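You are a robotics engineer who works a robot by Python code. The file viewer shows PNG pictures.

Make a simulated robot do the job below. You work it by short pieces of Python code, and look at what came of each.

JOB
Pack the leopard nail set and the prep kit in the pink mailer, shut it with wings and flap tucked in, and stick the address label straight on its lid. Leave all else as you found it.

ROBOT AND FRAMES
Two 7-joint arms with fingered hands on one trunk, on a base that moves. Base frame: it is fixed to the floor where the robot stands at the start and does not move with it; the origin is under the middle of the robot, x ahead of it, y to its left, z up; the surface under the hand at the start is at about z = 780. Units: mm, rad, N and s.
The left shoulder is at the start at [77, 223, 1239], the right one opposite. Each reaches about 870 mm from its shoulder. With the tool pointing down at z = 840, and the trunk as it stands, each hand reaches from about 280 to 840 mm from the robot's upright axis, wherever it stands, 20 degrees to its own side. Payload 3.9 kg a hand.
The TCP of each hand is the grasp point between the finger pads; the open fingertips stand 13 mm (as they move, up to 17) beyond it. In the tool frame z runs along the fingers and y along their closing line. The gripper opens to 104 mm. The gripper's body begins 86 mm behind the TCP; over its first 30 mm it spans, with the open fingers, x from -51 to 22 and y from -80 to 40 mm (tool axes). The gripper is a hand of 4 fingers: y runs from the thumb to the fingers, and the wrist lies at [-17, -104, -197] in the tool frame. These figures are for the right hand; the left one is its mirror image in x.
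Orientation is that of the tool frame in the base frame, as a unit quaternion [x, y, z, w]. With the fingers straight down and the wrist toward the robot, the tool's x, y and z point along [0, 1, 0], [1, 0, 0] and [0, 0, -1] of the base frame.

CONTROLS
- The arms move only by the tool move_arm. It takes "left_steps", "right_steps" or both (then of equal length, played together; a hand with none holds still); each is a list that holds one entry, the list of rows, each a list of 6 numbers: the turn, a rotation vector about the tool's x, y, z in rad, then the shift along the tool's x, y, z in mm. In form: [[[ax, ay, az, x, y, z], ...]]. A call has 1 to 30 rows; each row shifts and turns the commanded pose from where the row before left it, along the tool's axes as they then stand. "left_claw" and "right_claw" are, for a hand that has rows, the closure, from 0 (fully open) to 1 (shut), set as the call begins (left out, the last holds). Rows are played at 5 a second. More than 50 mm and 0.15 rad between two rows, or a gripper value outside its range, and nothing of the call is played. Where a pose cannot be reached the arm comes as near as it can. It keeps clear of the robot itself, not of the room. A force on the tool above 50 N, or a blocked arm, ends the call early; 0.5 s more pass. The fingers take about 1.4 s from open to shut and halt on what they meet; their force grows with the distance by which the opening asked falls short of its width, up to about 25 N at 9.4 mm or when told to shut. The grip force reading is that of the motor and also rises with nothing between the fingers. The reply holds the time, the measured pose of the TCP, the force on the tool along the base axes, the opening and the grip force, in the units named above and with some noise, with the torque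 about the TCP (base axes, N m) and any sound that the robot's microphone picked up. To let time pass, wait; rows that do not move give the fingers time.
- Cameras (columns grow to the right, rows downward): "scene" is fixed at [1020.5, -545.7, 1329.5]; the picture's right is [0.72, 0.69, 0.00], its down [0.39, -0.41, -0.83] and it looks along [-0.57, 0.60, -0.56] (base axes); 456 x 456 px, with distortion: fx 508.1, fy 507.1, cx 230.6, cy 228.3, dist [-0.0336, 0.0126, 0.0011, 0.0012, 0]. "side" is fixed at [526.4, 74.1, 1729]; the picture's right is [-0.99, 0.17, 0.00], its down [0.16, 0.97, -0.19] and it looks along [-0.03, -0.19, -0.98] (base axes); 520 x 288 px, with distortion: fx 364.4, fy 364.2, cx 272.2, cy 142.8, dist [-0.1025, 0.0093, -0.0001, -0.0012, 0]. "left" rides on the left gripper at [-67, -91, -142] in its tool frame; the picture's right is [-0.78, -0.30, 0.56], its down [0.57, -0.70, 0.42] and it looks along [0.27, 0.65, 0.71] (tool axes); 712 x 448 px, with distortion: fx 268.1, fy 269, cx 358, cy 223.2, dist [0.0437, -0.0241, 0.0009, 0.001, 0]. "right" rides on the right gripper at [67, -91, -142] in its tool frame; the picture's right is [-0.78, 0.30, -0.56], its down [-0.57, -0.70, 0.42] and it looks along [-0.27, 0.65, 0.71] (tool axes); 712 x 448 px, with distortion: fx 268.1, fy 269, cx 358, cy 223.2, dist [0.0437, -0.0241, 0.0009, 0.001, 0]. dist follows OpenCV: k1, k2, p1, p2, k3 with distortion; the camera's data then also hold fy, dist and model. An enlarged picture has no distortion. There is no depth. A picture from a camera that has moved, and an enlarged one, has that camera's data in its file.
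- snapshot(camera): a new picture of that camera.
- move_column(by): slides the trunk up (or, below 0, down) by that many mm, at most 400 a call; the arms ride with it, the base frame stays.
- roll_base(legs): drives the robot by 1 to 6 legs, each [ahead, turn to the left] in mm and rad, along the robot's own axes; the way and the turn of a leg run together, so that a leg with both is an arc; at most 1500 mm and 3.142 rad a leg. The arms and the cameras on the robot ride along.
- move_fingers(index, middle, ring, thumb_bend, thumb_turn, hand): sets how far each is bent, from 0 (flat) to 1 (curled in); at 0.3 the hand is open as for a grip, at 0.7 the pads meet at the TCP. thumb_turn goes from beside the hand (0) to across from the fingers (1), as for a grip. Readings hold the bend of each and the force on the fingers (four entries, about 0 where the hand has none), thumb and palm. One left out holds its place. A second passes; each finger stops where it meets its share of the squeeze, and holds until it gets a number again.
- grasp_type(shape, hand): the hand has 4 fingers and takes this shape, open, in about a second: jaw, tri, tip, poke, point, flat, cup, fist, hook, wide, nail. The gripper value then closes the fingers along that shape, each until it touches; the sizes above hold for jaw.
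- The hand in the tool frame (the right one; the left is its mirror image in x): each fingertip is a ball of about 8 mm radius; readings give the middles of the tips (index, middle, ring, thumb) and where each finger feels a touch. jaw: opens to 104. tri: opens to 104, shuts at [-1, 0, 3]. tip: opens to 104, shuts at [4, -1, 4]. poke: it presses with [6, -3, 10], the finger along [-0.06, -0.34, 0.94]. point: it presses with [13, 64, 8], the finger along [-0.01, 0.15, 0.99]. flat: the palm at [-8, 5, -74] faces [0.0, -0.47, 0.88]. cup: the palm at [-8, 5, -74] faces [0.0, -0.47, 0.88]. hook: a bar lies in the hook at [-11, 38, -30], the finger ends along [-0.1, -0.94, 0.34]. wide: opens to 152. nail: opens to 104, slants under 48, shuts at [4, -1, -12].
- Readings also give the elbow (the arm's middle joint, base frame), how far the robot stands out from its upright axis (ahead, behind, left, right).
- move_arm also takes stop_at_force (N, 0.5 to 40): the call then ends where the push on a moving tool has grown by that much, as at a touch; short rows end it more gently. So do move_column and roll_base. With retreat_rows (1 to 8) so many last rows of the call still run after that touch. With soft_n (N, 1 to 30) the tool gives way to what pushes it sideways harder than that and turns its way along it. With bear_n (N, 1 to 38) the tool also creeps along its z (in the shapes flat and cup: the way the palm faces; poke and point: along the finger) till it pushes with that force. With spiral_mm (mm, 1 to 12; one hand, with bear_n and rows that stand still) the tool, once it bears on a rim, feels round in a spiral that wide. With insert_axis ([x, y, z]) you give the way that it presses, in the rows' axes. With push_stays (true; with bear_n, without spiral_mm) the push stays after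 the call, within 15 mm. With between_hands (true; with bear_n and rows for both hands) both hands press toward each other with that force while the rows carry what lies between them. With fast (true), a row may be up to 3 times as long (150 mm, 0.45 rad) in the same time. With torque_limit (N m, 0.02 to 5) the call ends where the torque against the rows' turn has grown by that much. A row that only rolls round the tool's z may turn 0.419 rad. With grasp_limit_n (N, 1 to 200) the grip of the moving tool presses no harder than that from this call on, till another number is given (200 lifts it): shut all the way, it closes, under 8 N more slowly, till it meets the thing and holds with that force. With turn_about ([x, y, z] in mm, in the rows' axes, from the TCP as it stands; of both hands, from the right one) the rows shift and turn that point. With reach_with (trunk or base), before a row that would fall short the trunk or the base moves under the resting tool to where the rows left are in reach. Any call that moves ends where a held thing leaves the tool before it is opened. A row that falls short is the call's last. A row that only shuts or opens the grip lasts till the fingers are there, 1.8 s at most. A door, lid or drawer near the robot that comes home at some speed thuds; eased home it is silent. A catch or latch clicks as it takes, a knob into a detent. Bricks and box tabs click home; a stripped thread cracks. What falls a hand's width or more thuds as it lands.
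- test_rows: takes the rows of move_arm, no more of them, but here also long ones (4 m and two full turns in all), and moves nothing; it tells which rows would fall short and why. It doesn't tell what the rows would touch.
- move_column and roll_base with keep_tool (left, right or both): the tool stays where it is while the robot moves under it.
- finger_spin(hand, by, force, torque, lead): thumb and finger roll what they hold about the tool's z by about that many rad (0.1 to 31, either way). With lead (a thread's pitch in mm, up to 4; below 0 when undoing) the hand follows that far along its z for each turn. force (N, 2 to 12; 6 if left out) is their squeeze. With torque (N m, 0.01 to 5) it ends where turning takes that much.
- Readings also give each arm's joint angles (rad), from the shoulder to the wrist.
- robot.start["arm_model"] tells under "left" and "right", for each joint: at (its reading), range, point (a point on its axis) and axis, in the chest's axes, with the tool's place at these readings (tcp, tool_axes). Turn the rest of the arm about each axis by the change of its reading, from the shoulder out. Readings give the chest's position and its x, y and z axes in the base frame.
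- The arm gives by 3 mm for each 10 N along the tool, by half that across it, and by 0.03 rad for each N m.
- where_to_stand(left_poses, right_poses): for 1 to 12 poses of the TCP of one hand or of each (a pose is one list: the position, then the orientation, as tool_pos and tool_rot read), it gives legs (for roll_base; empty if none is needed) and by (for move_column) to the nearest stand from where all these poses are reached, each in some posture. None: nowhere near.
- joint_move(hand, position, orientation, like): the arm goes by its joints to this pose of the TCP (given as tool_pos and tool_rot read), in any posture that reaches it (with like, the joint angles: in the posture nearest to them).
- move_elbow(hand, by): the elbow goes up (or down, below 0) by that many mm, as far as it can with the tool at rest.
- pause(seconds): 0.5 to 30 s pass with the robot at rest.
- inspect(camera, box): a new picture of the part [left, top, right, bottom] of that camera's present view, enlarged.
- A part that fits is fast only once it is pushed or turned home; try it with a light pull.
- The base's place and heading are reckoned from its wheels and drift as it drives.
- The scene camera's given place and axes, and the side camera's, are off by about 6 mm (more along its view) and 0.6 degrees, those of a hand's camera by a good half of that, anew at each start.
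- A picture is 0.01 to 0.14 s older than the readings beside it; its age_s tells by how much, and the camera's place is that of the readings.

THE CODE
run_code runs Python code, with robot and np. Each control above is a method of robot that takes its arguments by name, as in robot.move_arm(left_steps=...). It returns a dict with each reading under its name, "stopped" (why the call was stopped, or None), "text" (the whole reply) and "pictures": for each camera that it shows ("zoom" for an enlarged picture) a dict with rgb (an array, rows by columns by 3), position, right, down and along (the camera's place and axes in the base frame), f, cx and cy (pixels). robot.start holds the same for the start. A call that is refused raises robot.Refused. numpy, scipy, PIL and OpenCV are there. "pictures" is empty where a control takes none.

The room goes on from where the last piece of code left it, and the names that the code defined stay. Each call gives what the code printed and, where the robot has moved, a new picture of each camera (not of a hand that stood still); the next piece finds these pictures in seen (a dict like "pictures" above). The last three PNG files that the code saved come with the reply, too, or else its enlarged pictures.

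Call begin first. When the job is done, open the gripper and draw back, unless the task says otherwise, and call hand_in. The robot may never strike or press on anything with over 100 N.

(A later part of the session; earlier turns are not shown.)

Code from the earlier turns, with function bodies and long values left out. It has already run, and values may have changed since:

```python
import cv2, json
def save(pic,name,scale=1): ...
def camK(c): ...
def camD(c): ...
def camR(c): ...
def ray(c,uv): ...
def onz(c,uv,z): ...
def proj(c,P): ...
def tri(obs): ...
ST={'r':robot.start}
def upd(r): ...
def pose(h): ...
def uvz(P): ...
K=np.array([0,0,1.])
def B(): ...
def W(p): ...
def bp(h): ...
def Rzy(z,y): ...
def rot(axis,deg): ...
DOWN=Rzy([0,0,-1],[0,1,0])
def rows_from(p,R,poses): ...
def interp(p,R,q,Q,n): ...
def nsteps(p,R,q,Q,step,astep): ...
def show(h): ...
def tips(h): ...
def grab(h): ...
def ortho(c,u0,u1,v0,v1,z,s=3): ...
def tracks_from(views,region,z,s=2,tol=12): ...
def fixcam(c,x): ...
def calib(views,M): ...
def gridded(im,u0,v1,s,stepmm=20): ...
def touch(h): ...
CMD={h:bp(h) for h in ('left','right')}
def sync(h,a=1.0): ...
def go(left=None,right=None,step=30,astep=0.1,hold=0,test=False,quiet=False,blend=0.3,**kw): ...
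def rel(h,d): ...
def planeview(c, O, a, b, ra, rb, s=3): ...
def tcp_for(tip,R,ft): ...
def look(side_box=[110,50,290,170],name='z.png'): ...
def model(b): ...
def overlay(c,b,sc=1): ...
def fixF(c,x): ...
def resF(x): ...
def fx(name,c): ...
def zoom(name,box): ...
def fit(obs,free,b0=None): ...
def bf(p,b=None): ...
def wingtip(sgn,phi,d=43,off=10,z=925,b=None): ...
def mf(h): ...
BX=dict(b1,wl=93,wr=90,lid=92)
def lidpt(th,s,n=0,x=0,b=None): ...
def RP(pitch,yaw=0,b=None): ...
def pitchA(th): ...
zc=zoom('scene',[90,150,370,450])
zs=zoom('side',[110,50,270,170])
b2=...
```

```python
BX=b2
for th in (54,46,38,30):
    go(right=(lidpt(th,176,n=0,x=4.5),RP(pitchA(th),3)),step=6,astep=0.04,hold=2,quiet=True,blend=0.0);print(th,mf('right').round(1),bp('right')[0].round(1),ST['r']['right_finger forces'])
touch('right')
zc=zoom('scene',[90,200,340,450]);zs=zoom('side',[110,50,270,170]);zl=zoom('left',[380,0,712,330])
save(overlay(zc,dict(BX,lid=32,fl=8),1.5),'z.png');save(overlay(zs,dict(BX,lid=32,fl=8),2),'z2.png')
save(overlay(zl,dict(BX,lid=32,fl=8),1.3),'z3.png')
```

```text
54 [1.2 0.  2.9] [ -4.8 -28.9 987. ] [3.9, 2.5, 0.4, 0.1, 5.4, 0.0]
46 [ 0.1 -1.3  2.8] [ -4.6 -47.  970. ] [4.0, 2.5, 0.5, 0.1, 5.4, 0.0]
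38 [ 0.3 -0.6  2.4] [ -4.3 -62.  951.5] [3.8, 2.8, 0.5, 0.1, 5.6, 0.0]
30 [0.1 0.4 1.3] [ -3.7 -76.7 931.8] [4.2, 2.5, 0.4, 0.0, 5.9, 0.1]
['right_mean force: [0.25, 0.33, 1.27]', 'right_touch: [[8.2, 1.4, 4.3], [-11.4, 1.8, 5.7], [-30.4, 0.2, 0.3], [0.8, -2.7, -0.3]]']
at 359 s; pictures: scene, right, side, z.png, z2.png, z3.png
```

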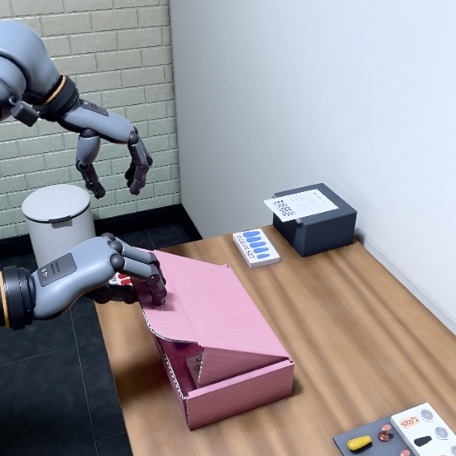

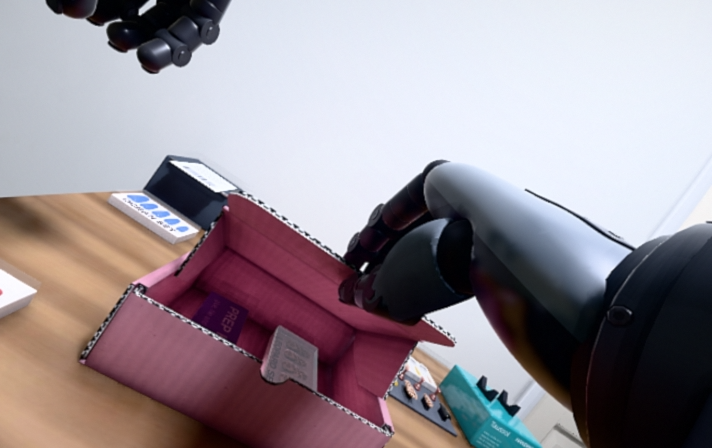

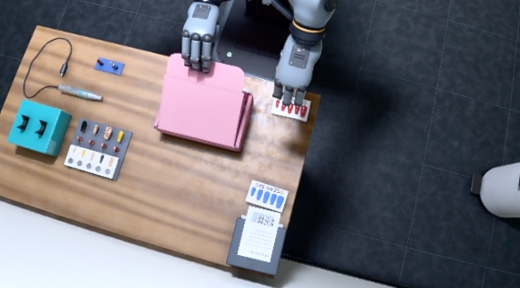

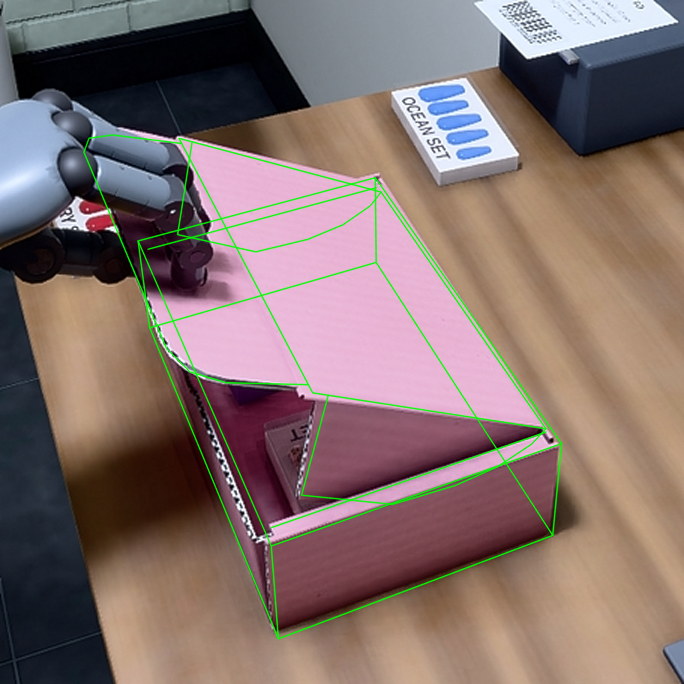

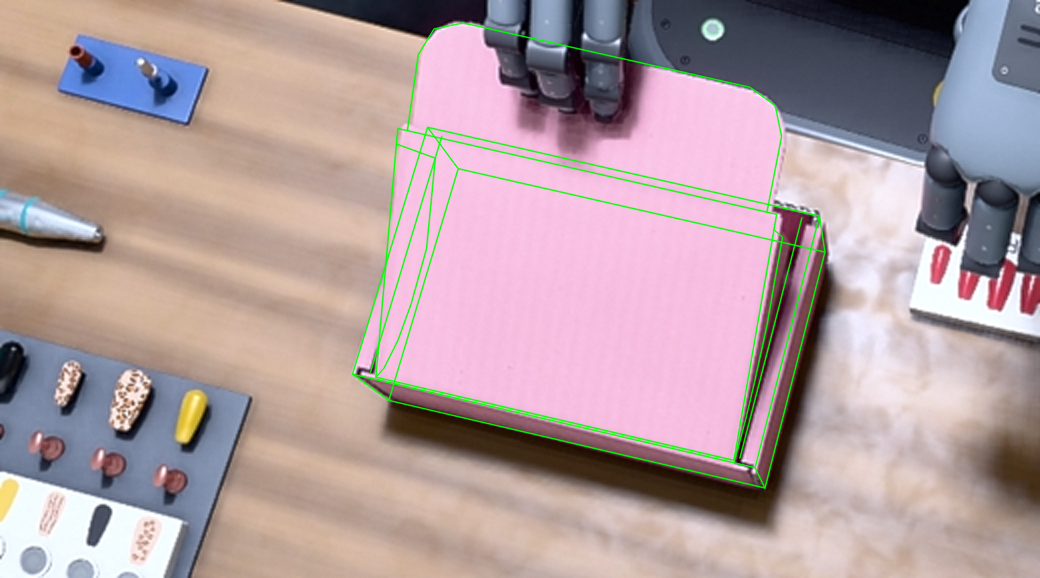

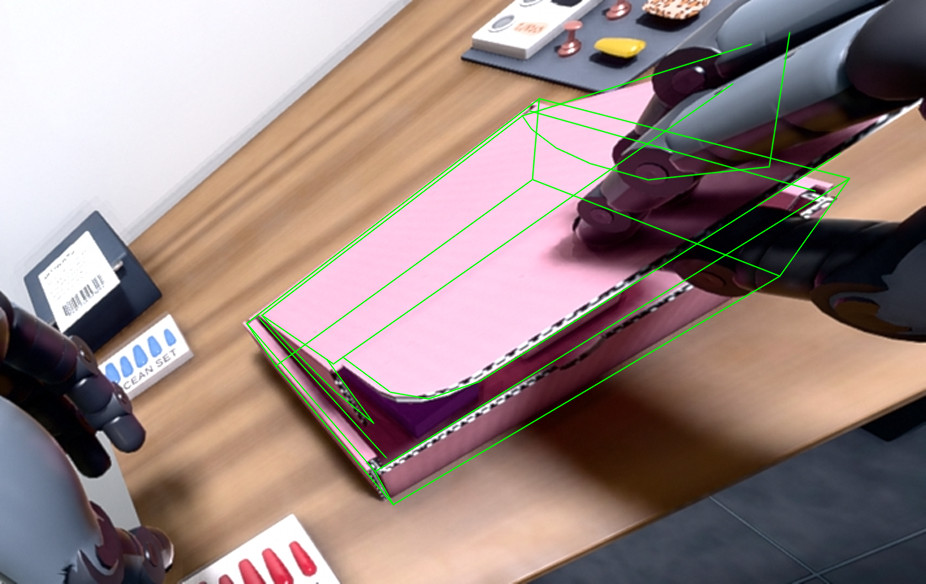

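```python
for th in (22,13):
    go(right=(lidpt(th,175.5,n=0,x=4.5),RP(pitchA(th),3)),step=6,astep=0.04,hold=2,quiet=True,blend=0.0);print(th,mf('right').round(1),bp('right')[0].round(1),ST['r']['right_finger forces'])
for th in (20,26,32,38):
    go(right=(lidpt(th,176,n=0,x=4.5),RP(55,3)),step=6,astep=0.04,hold=4,quiet=True,blend=0.0);print(th,mf('right').round(1),bp('right')[0].round(1),ST['r']['right_finger forces'])
go(right=(rel('right',[0,0,0]),None),hold=6,right_claw=0.6,grasp_limit_n=200,quiet=True);touch('right');show('right')
p,R=CMD['right']
go(right=(p+bf([0,-45,25])-bf([0,0,0]),None),step=8,hold=3)
zc=zoom('scene',[90,200,340,450]);zs=zoom('side',[110,50,270,170]);zl=zoom('left',[380,0,712,330])
save(overlay(zc,dict(BX,lid=40,fl=0),1.5),'z.png');save(overlay(zs,dict(BX,lid=40,fl=0),2),'z2.png')
```

```text
22 [-0.9 -0.6  2.5] [ -3.8 -86.5 910. ] [4.3, 3.1, 1.0, 0.0, 6.7, 0.1]
13 [-0.1  0.5  1.8] [ -2.8 -95.5 882.8] [4.8, 3.6, 1.0, 0.1, 7.6, 0.0]
20 [-0.3  0.5  0.9] [ -1.8 -89.8 903.1] [3.6, 2.5, 0.9, 0.0, 6.0, 0.0]
26 [ 0.4 -0.3  0.6] [ -1.9 -81.  921.7] [3.1, 2.2, 0.8, 0.1, 5.7, 0.1]
32 [0.3 0.1 0.5] [ -4.  -72.5 937.5] [2.8, 1.9, 0.7, 0.0, 4.7, 0.0]
38 [ 0.   0.2 -0.1] [ -2.  -63.3 950.8] [2.7, 1.8, 0.9, 0.0, 5.1, 0.0]
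['right_mean force: [0.08, 0.14, 0.12]']
right pos [ -1.9 -63.4 950.9] z [-0.07  0.81 -0.58] y [-0.05  0.57  0.82] F [-0.2  0.2  0.3] w 40.7 g 0.1 ff [0.1, 0.1, 0.0, 0.0, 0.1, 0.1] q [ 0.3   0.61 -1.31  1.81 -1.27 -1.21  1.88]
right pos [  -2.4 -108.8  975.3] z [-0.07  0.81 -0.58] y [-0.05  0.57  0.82] F [ 0.1  0.5 -0.9] w 40.7 g 0.0 ff [0.0, 0.0, 0.1, 0.1, 0.0, 0.0] q [ 0.24  0.65 -1.35  1.96 -1.31 -1.28  1.79]
at 374 s; pictures: scene, right, side, z.png, z2.png
```

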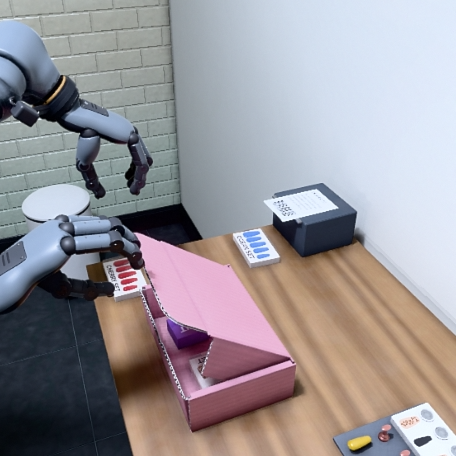

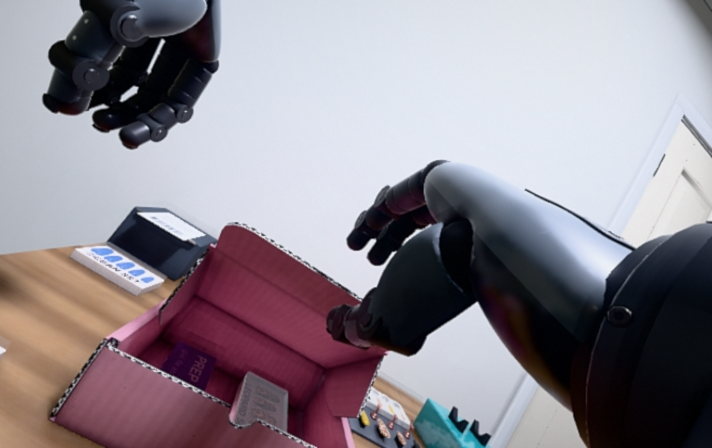

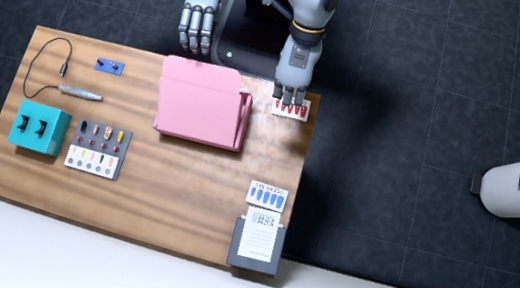

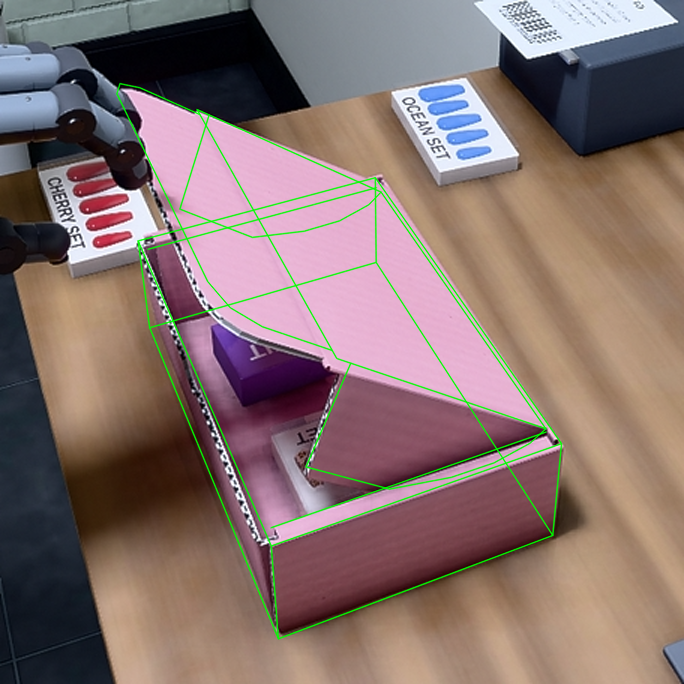

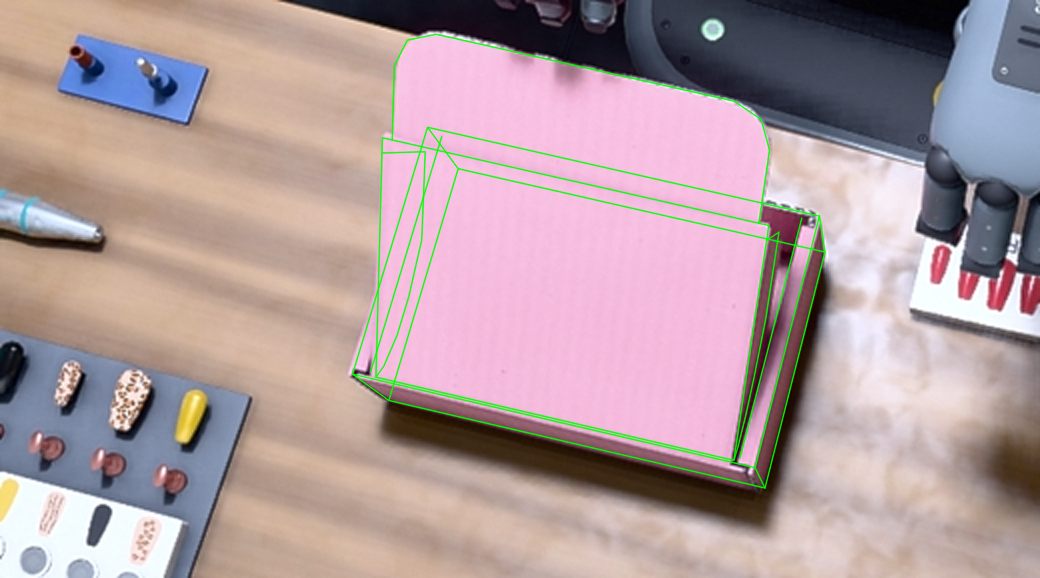

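```python
BX=dict(BX,u=-8,v=7.5,lid=38,fl=0)
go(right=([110,-130,990],RP(35,5)),step=20,quiet=True)
go(left=([-200,0,1010],DOWN),left_claw=0.0,grasp_limit_n=200,quiet=True)
r=upd(robot.move_column(by=-90,keep_tool='both'));sync('left');sync('right');show('left');show('right');print(r['chest position'])
TL=np.array(ST['r']['left_fingertips']);print(TL)
Rhold=RP(0,-83.7)
mid=(TL[0]+TL[3])/2
def holdpose(dz=0,dv=0): return tcp_for(bf([0,74.5+dv,852.2+dz]),Rhold,mid)
go(left=[([-120,110,980],RP(0,-50)),(holdpose(70,10),Rhold),(holdpose(),Rhold)],step=50,astep=0.15,test=True)
```

```text
left pos [-201.7    0.1 1011.1] z [-0.  0. -1.] y [-0.  1.  0.] F [0.5 0.9 0.9] w 101.2 g 0.0 ff [0.0, 0.0, 0.0, 0.1, 0.1, 0.0] q [ 0.26  0.37 -0.25  2.2   0.18 -1.73  0.49]
right pos [ 111.  -130.9  988.9] z [-0.07  0.57 -0.82] y [-0.1   0.81  0.57] F [ 0.  -0.8 -0.2] w 40.7 g 0.0 ff [0.0, 0.0, 0.1, 0.0, 0.0, 0.0] q [ 0.01  1.12 -1.04  2.51 -0.8  -1.12  1.53]
[413.6, -683.7, 1242.0]
[[-11.4  59.3   3.6]
 [ 11.6  59.    4.2]
 [ 34.8  59.7   0.9]
 [  0.9 -60.3   1.4]]
every row is in reach
left fingertips at the last pose, as now bent (base frame): [[725.0, -139.0, 851.0], [731.0, -117.0, 850.0], [739.0, -94.0, 853.0], [614.0, -94.0, 853.0]]
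at 379 s; pictures: scene, right, left, side
```

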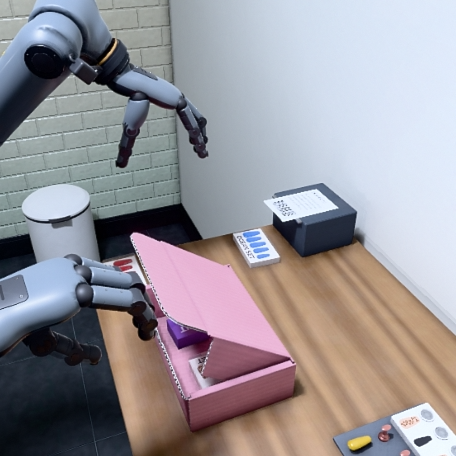

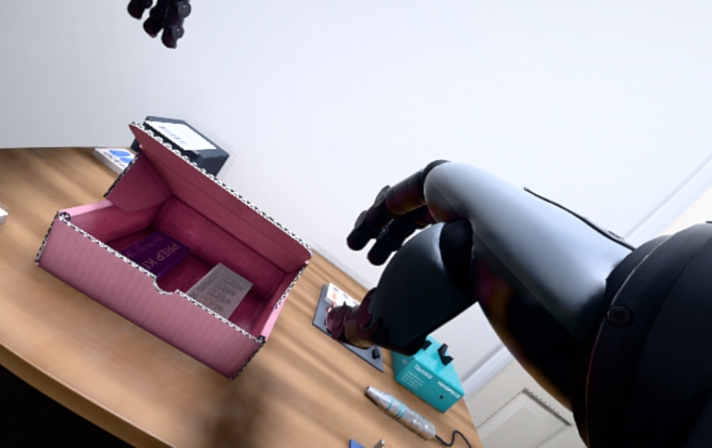

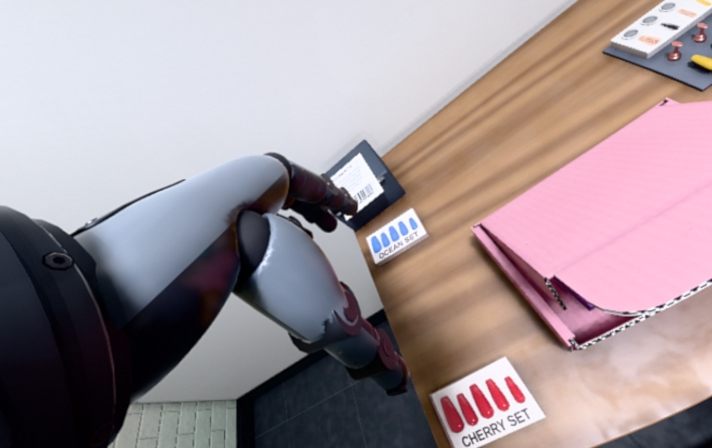

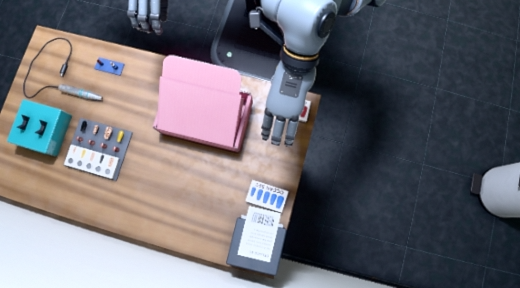

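```python
go(left=[([-150,110,1000],RP(0,-45)),(holdpose(90,10),Rhold),(holdpose(20,0),Rhold)],step=20,astep=0.08,hold=2)
print(np.array([rot(K,-BX['yaw'])@(t-bf([0,0,0])) for t in tips('left')]))
def marks(c,im,pts,sc=1,col=(255,255,0)):
    for p in pts:
        x,y=(proj(c,W(p))[0]+0.5)*sc-0.5;cv2.circle(im,(int(round(x)),int(round(y))),3,col,-1)
    return im
zc=zoom('scene',[170,200,340,400]);zl=zoom('left',[250,150,520,420])
save(marks(zc,overlay(zc,BX,1.5),tips('left'),1.5),'z.png');save(marks(zl,overlay(zl,BX,1.5),tips('left'),1.5),'z3.png')
```

```text
left pos [-10.4  84.5 873. ] z [-0.  0. -1.] y [ 0.99  0.13 -0.  ] F [-0.4 -0.6 -0.5] w 101.2 g 0.0 ff [0.1, 0.0, 0.0, 0.1, 0.0, 0.0] q [ 0.74  0.24 -0.46  1.25  1.03 -1.35 -0.84]
[[ 60.204  71.714 869.291]
 [ 57.587  94.567 868.719]
 [ 55.951 117.716 872.046]
 [-60.023  71.896 871.698]]
at 384 s; pictures: scene, left, side, z.png, z3.png
```

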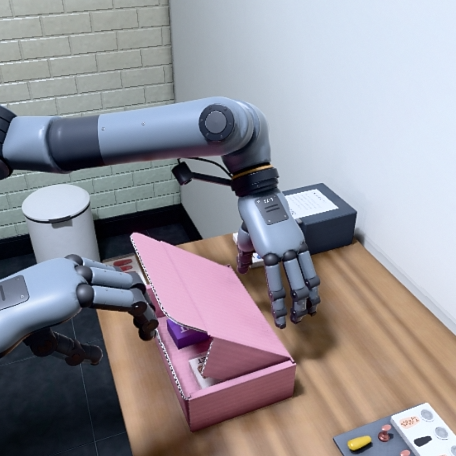

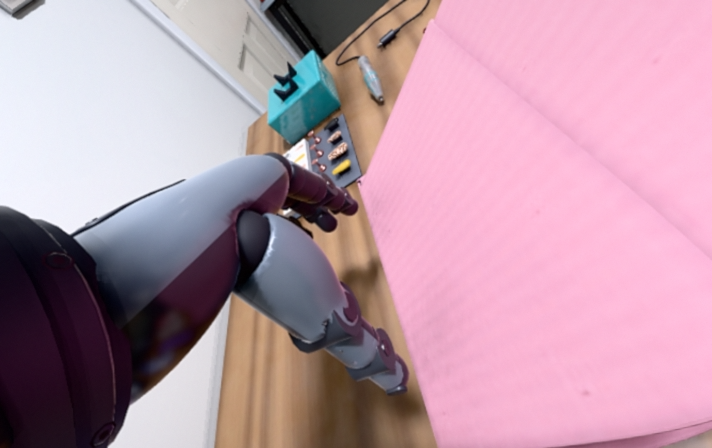

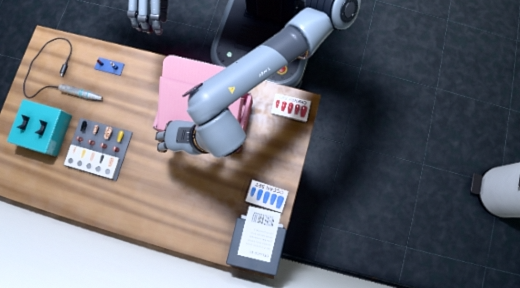

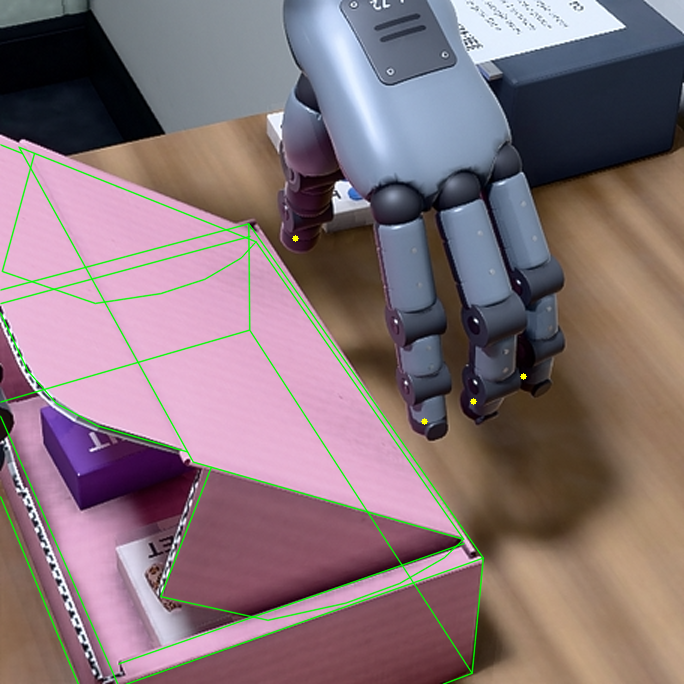

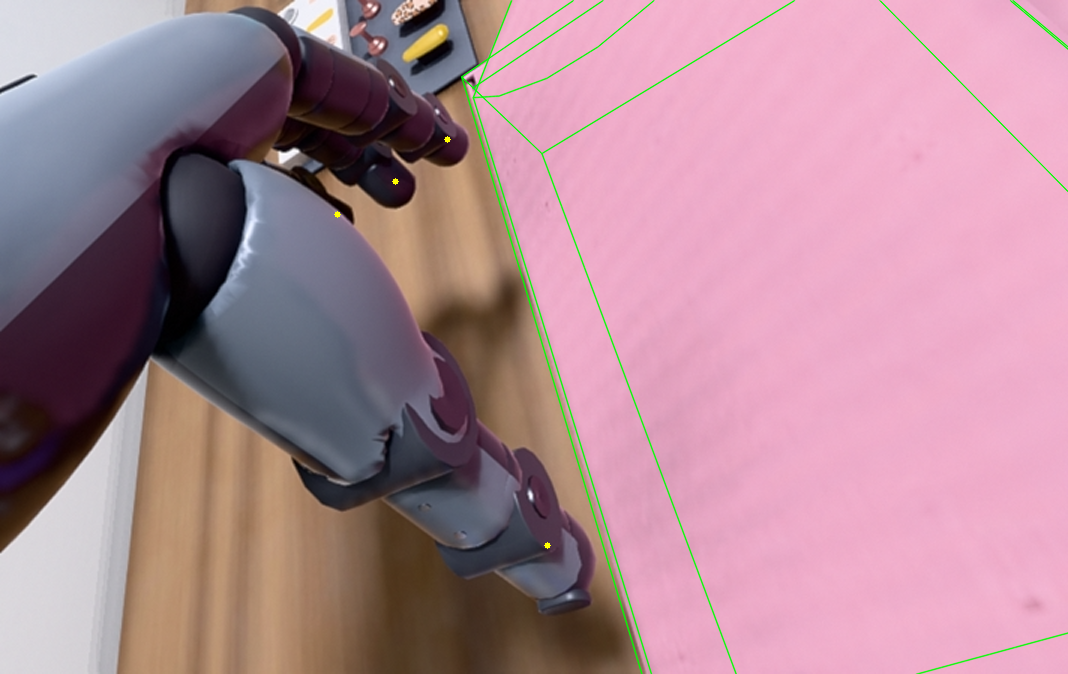

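```python
def btips(h): return np.array([rot(K,-BX['yaw'])@(t-bf([0,0,0])) for t in tips(h)]).round(1)
Rhold=rot(bf([0,1,0])-bf([0,0,0]),-1.0)@Rhold
go(left=(holdpose(6,0.5),Rhold),step=4,hold=1,blend=0.5);print(btips('left'))
go(left=(holdpose(-4,0.5),Rhold),step=1.5,stop_at_force=2.5);print(btips('left'));touch('left')
```

```text
left pos [ -9.   88.1 860.2] z [ 0.02  0.   -1.  ] y [0.99 0.14 0.02] F [ 0.5 -0.6  0.5] w 101.2 g 0.0 ff [0.0, 0.0, 0.0, 0.1, 0.0, 0.1] q [ 0.73  0.23 -0.46  1.2   1.04 -1.31 -0.88]
[[ 61.8  75.9 857.6]
 [ 58.9  98.7 856.9]
 [ 57.  121.9 860.2]
 [-58.5  74.7 857.8]]
STOPPED: stopped in row 7 (left hand): the force on the tool changed by as much as was asked; the commanded pose now lies on the row's line, as far along as the tool got
left pos [-10.2  89.9 853.6] z [ 0.01  0.   -1.  ] y [0.99 0.14 0.01] F [-0.2  1.4  1.5] w 94.7 g 0.1 ff [0.0, 0.0, 0.0, 0.0, 1.8, 0.1] q [ 0.74  0.22 -0.46  1.18  1.04 -1.3  -0.9 ]
[[ 60.7  77.7 850.9]
 [ 57.8 100.6 850.2]
 [ 55.9 123.7 853.5]
 [-60.5  75.8 851.5]]
['left_touch: [-, -, -, [-4.8, -62.9, 5.3]]']
at 388 s; pictures: scene, left, side
```

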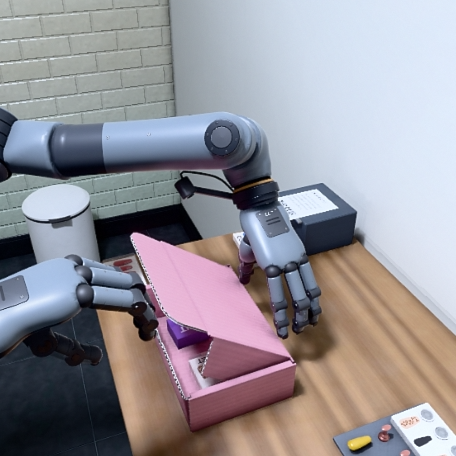

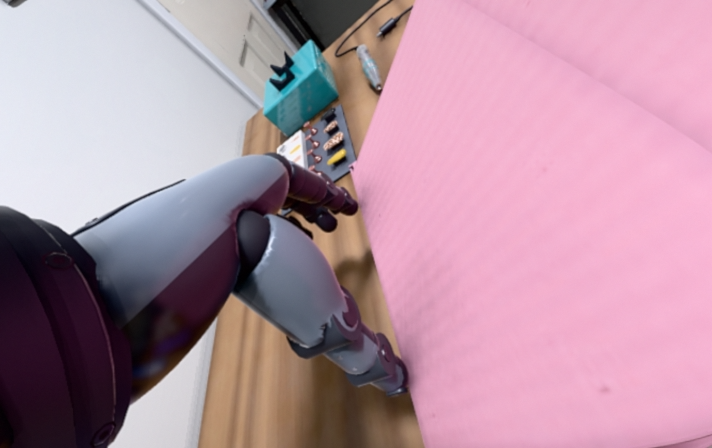

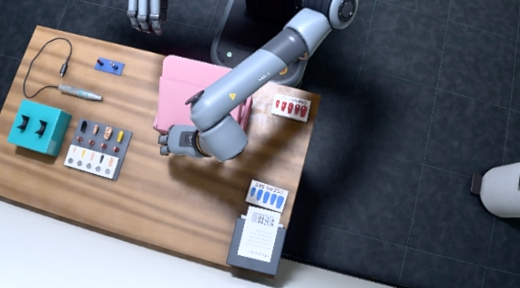

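```python
print(ST['r']['left_fingertips'],ST['r']['left_bend'])
Rhold=rot(K,-0.9)@Rhold
go(left=(holdpose(8,-1.5),Rhold),step=3,hold=2,blend=0.5);print(btips('left'))
go(left=(holdpose(-3,-1.5),Rhold),step=1.2,stop_at_force=3);print(btips('left'));touch('left')
```

```text
[[-11.4, 59.3, 3.6], [11.6, 59.0, 4.2], [34.8, 59.7, 0.9], [0.2, -61.3, 1.2]] [0.31, 0.3, 0.3, 0.35, 0.98]
left pos [-10.3  82.6 861. ] z [ 0.03  0.   -1.  ] y [0.99 0.12 0.03] F [-0.5 -0.7  0.9] w 100.2 g 0.1 ff [0.1, 0.0, 0.0, 0.0, 0.0, 0.1] q [ 0.72  0.23 -0.45  1.22  1.05 -1.32 -0.9 ]
[[ 60.3  69.2 859.1]
 [ 57.9  92.1 858.4]
 [ 56.3 115.3 861.6]
 [-59.6  70.4 858.2]]
left pos [-10.6  86.5 851.1] z [ 0.02 -0.   -1.  ] y [0.99 0.12 0.02] F [-0.9  1.3  2.4] w 94.9 g 0.0 ff [0.5, 0.0, 0.1, 0.0, 1.3, 0.1] q [ 0.74  0.22 -0.46  1.18  1.05 -1.3  -0.92]
[[ 60.   73.  848.7]
 [ 57.7  95.9 848.1]
 [ 56.3 119.  851.3]
 [-59.8  74.5 848.8]]
['left_touch: [[-17.4, 58.3, 7.4], -, -, [-6.4, -61.4, 6.1]]']
at 394 s; pictures: scene, side
```

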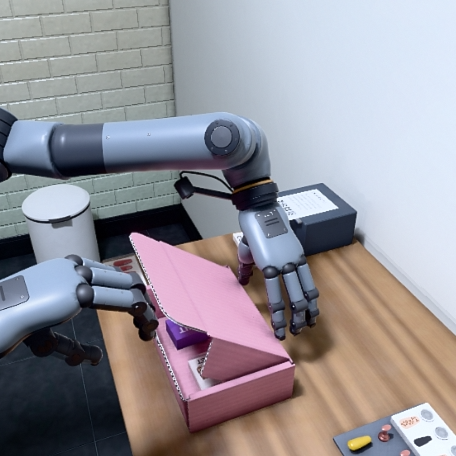

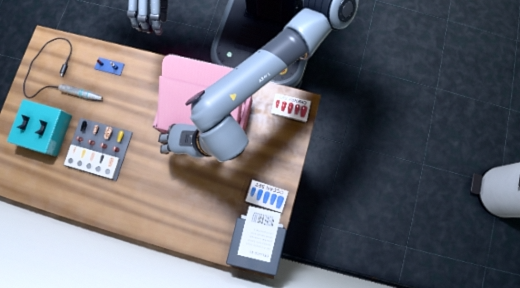

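```python
go(left=(rel('left',[0,-1,7]),None),step=3,hold=1,blend=0,quiet=True);print(btips('left')[[0,3]])
go(left=(rel('left',[0,-3,0]),None),step=3,hold=2,blend=0,quiet=True);print(btips('left')[[0,3]])
go(left=(rel('left',[0,0,-8]),None),step=1.0,stop_at_force=3,blend=0);print(btips('left')[[0,3]]);touch('left')
go(left=(rel('left',[0,0,0]),None),hold=10,bear_n=8,push_stays=True);print(btips('left')[[0,3]]);touch('left');print(ST['r']['left_fingertips'])
zc=zoom('scene',[170,230,340,440]);save(marks(zc,overlay(zc,BX,1.5),tips('left'),1.5),'z.png')
```

```text
[[ 59.7  71.8 856.5]
 [-60.5  73.7 855.8]]
[[ 59.9  68.4 857.1]
 [-60.3  70.5 856.4]]
STOPPED: stopped in row 8 (left hand): the force on the tool changed by as much as was asked; the commanded pose now lies on the row's line, as far along as the tool got
left pos [-11.7  83.2 853. ] z [ 0.02 -0.   -1.  ] y [0.99 0.12 0.02] F [-0.6  0.9  1.2] w 92.1 g 0.1 ff [0.3, 0.1, 0.0, 0.0, 1.1, 0.0] q [ 0.72  0.23 -0.46  1.21  1.04 -1.31 -0.9 ]
[[ 57.8  68.8 852. ]
 [-60.9  71.1 850.9]]
['left_touch: [[-16.8, 58.2, 7.6], -, -, [-5.3, -62.7, 5.6]]']
left pos [-11.6  82.9 853.2] z [ 0.01 -0.   -1.  ] y [0.99 0.12 0.  ] F [ 0.3 -0.6  7.8] w 91.3 g 0.0 ff [0.4, 0.0, 0.0, 0.0, 7.0, 0.0] q [ 0.72  0.23 -0.47  1.2   1.04 -1.31 -0.9 ]
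[[ 59.   68.3 850.1]
 [-60.   69.5 851.4]]
['left_mean force: [-0.74, 0.77, 6.79]', 'left_touch: [[-17.6, 58.1, 6.9], -, -, [-4.9, -66.7, 7.0]]']
[[-12.6, 59.3, 3.4], [11.6, 59.0, 4.2], [34.8, 59.7, 0.9], [-0.6, -59.1, 1.5]]
at 403 s; pictures: scene, left, side, z.png
```

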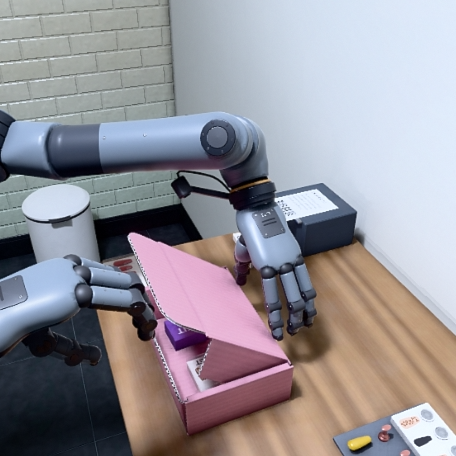

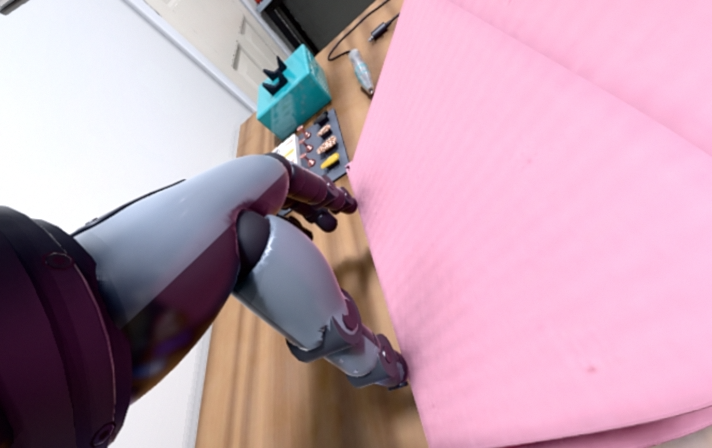

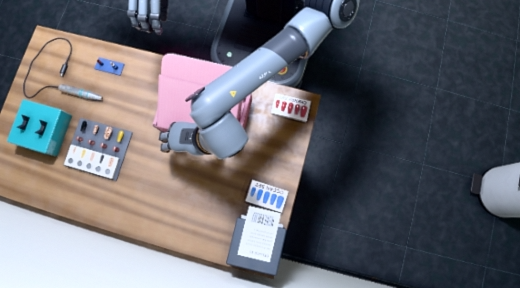

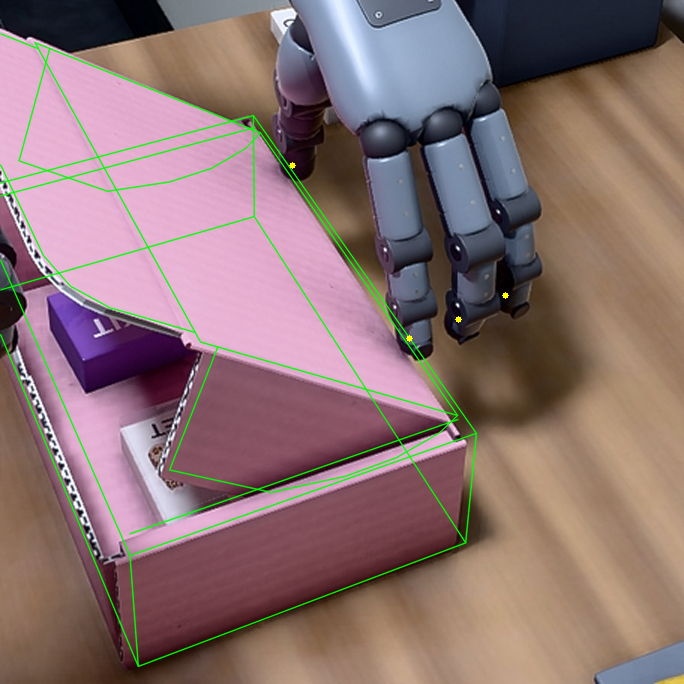

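```python
BX=dict(BX,v=2.5)
zr=zoom('right',[20,110,330,390]);zc=zoom('scene',[110,220,330,440]);zs=zoom('side',[130,40,270,170])
save(overlay(zr,BX,2),'z3.png');save(overlay(zc,BX,2),'z.png');save(overlay(zs,BX,2),'z2.png')
```

```text
at 406 s; pictures: z3.png, z.png, z2.png
```

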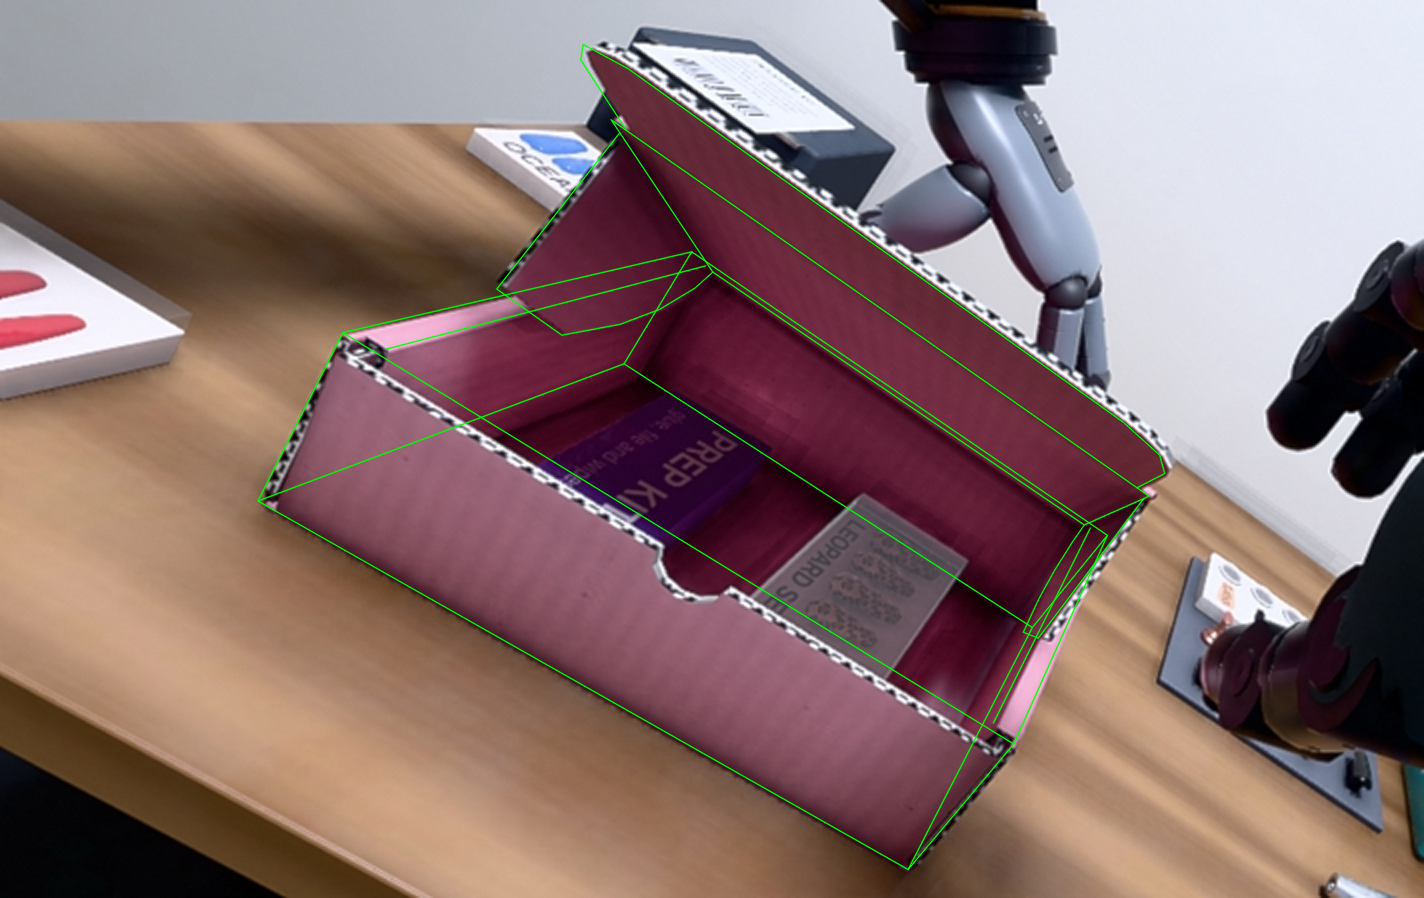

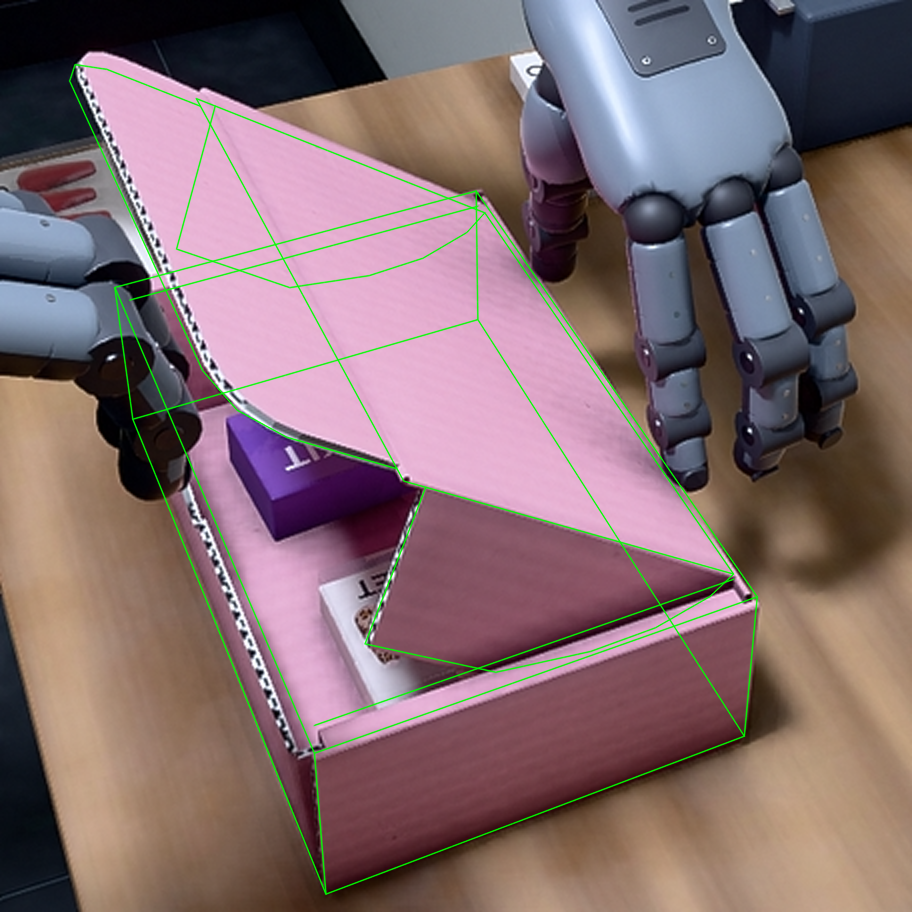

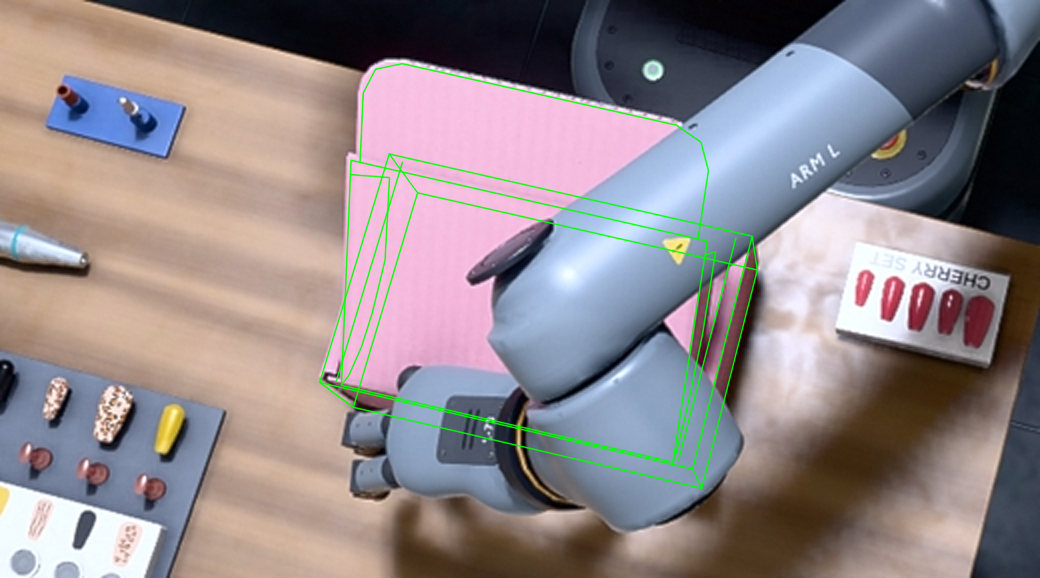

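```python
BX=dict(BX,v=2.3,yaw=1.5)
go(right=([130,-120,1010],RP(15,10)),step=15,quiet=True)
r=upd(robot.move_fingers(hand='right',index=0.6,middle=0.6,ring=0.6,thumb_bend=0.3,thumb_turn=1.0));print(r['right_fingertips'],r['right_bend'])
TH=np.array(r['right_fingertips'][3])
UX=-5
def thumb_pose(v,z,pitch,yaw=8): 
    R=RP(pitch,yaw);return (tcp_for(bf([UX,v,z]),R,TH),R)
def on_flap(th,beta,d,off=10):
    a=np.radians(th);b=np.radians(beta)
    return np.array([69.5-135*np.cos(a)-d*np.cos(b)-off*np.sin(b),843.5+135*np.sin(a)-d*np.sin(b)+off*np.cos(b)])
def beta_wall(th,E=(-72,846.5)):
    a=np.radians(th);return np.degrees(np.arctan2(843.5+135*np.sin(a)-E[1],69.5-135*np.cos(a)-E[0]))
pathA=[thumb_pose(*on_flap(38,-38,49,28),0)]+[thumb_pose(*on_flap(th,-th,48),0) for th in (38,28,18,9,1.3)]
pathB=[thumb_pose(*on_flap(th,beta_wall(th),44),p) for th,p in ((2,8),(3,16),(4,22),(6,25),(10,25),(15,25),(20,25),(25,25))]
for th in (2,3,4,6,10,15,20,25): print(th,round(beta_wall(th),1),on_flap(th,beta_wall(th),44).round(1))
go(right=[(pathA[0][0]+[120,-20,15],pathA[0][1])]+pathA+pathB,step=100,astep=0.4,test=True)
```

```text
off by 29.2 ['right hand out of reach, approached as far as the arm can: row 1 (row 1: joint 4 at its end (1 is at the shoulder); short by 6.0 mm and 0.07 rad)']
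[[9.0, 21.5, 4.6], [-10.4, 20.5, 4.2], [-31.4, 21.4, 0.4], [-0.2, -59.6, 1.0]] [0.6, 0.6, 0.6, 0.36, 0.98]
2 14.6 [-110.5  846.8]
3 31.3 [-108.1  836.2]
4 43.2 [-104.1  830.1]
6 56.9 [-97.2 826.2]
10 67.3 [-89.7 830.2]
15 70.8 [-84.8 840.2]
20 71.3 [-81.  851.2]
25 70.5 [-77.  862.4]
every row is in reach
right fingertips at the last pose, as now bent (base frame): [[614.0, -185.0, 895.0], [633.0, -190.0, 895.0], [652.0, -197.0, 898.0], [603.0, -260.0, 863.0]]
at 408 s; pictures: scene, right, left, side
```

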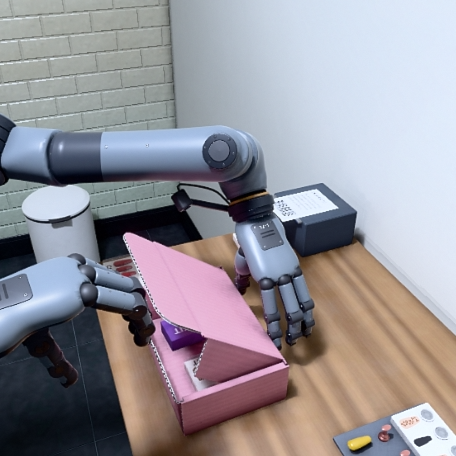

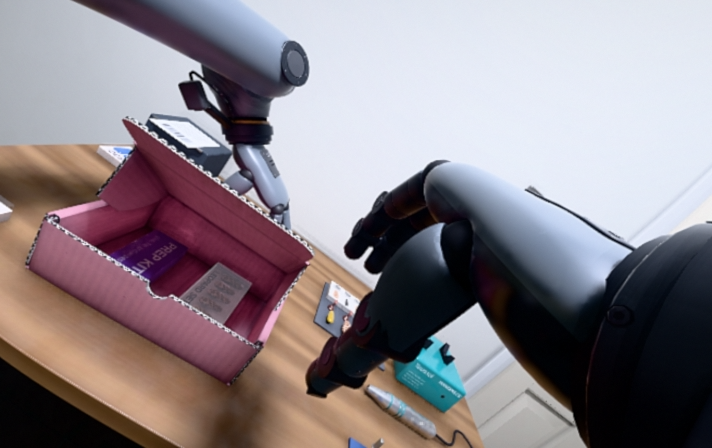

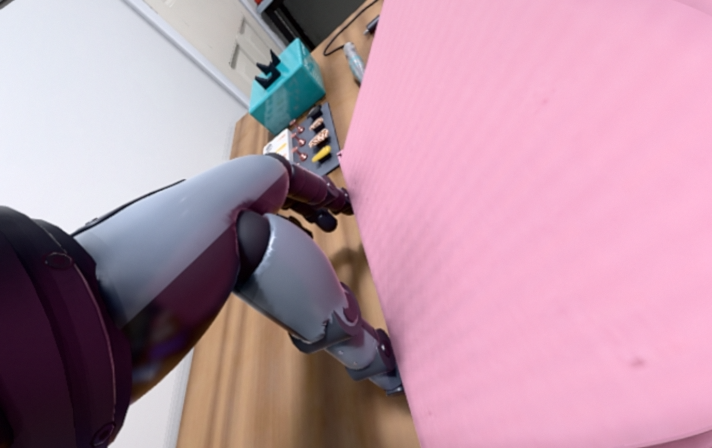

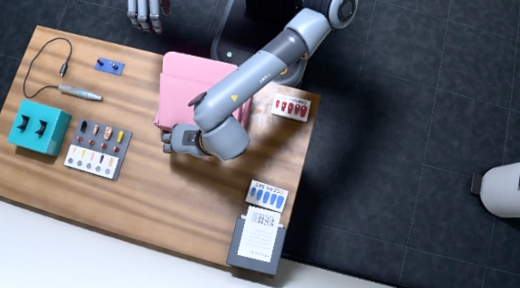

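```python
upd(robot.pause(seconds=0.5));show('left');touch('left');print(btips('left'));show('right');print(ST['r']['chest position'])
zr=zoom('right',[20,110,330,390]);zc=zoom('scene',[110,220,330,440]);zs=zoom('side',[130,40,270,170])
save(overlay(zr,BX,1.5),'z3.png');save(overlay(zc,BX,2),'z.png');save(overlay(zs,BX,2),'z2.png')
```

```text
left pos [-11.4  82.4 832.8] z [ 0.02 -0.   -1.  ] y [0.99 0.12 0.02] F [-0.2  0.   0. ] w 104.2 g 0.1 ff [0.3, 0.0, 0.1, 0.0, 0.0, 0.0] q [ 0.71  0.22 -0.47  1.16  1.04 -1.28 -0.94]
['left_mean force: [0.05, 0.17, 0.09]', 'left_touch: [[-19.9, 52.3, -10.3], -, -, -]']
[[ 59.   73.4 830.7]
 [ 56.3  97.4 829.8]
 [ 54.7 120.6 833. ]
 [-60.6  74.1 830.7]]
right pos [ 112.7 -129.5  988.5] z [-0.07  0.55 -0.83] y [-0.1   0.82  0.56] F [ 0.3 -0.9 -0.3] w 66.5 g 0.0 ff [0.0, 0.0, 0.0, 0.0, 0.0, 0.0] q [-0.22  0.92 -0.84  2.51 -0.77 -0.98  1.28]
[414.4, -684.1, 1240.9]
at 409 s; pictures: scene, side, z3.png, z.png, z2.png
```

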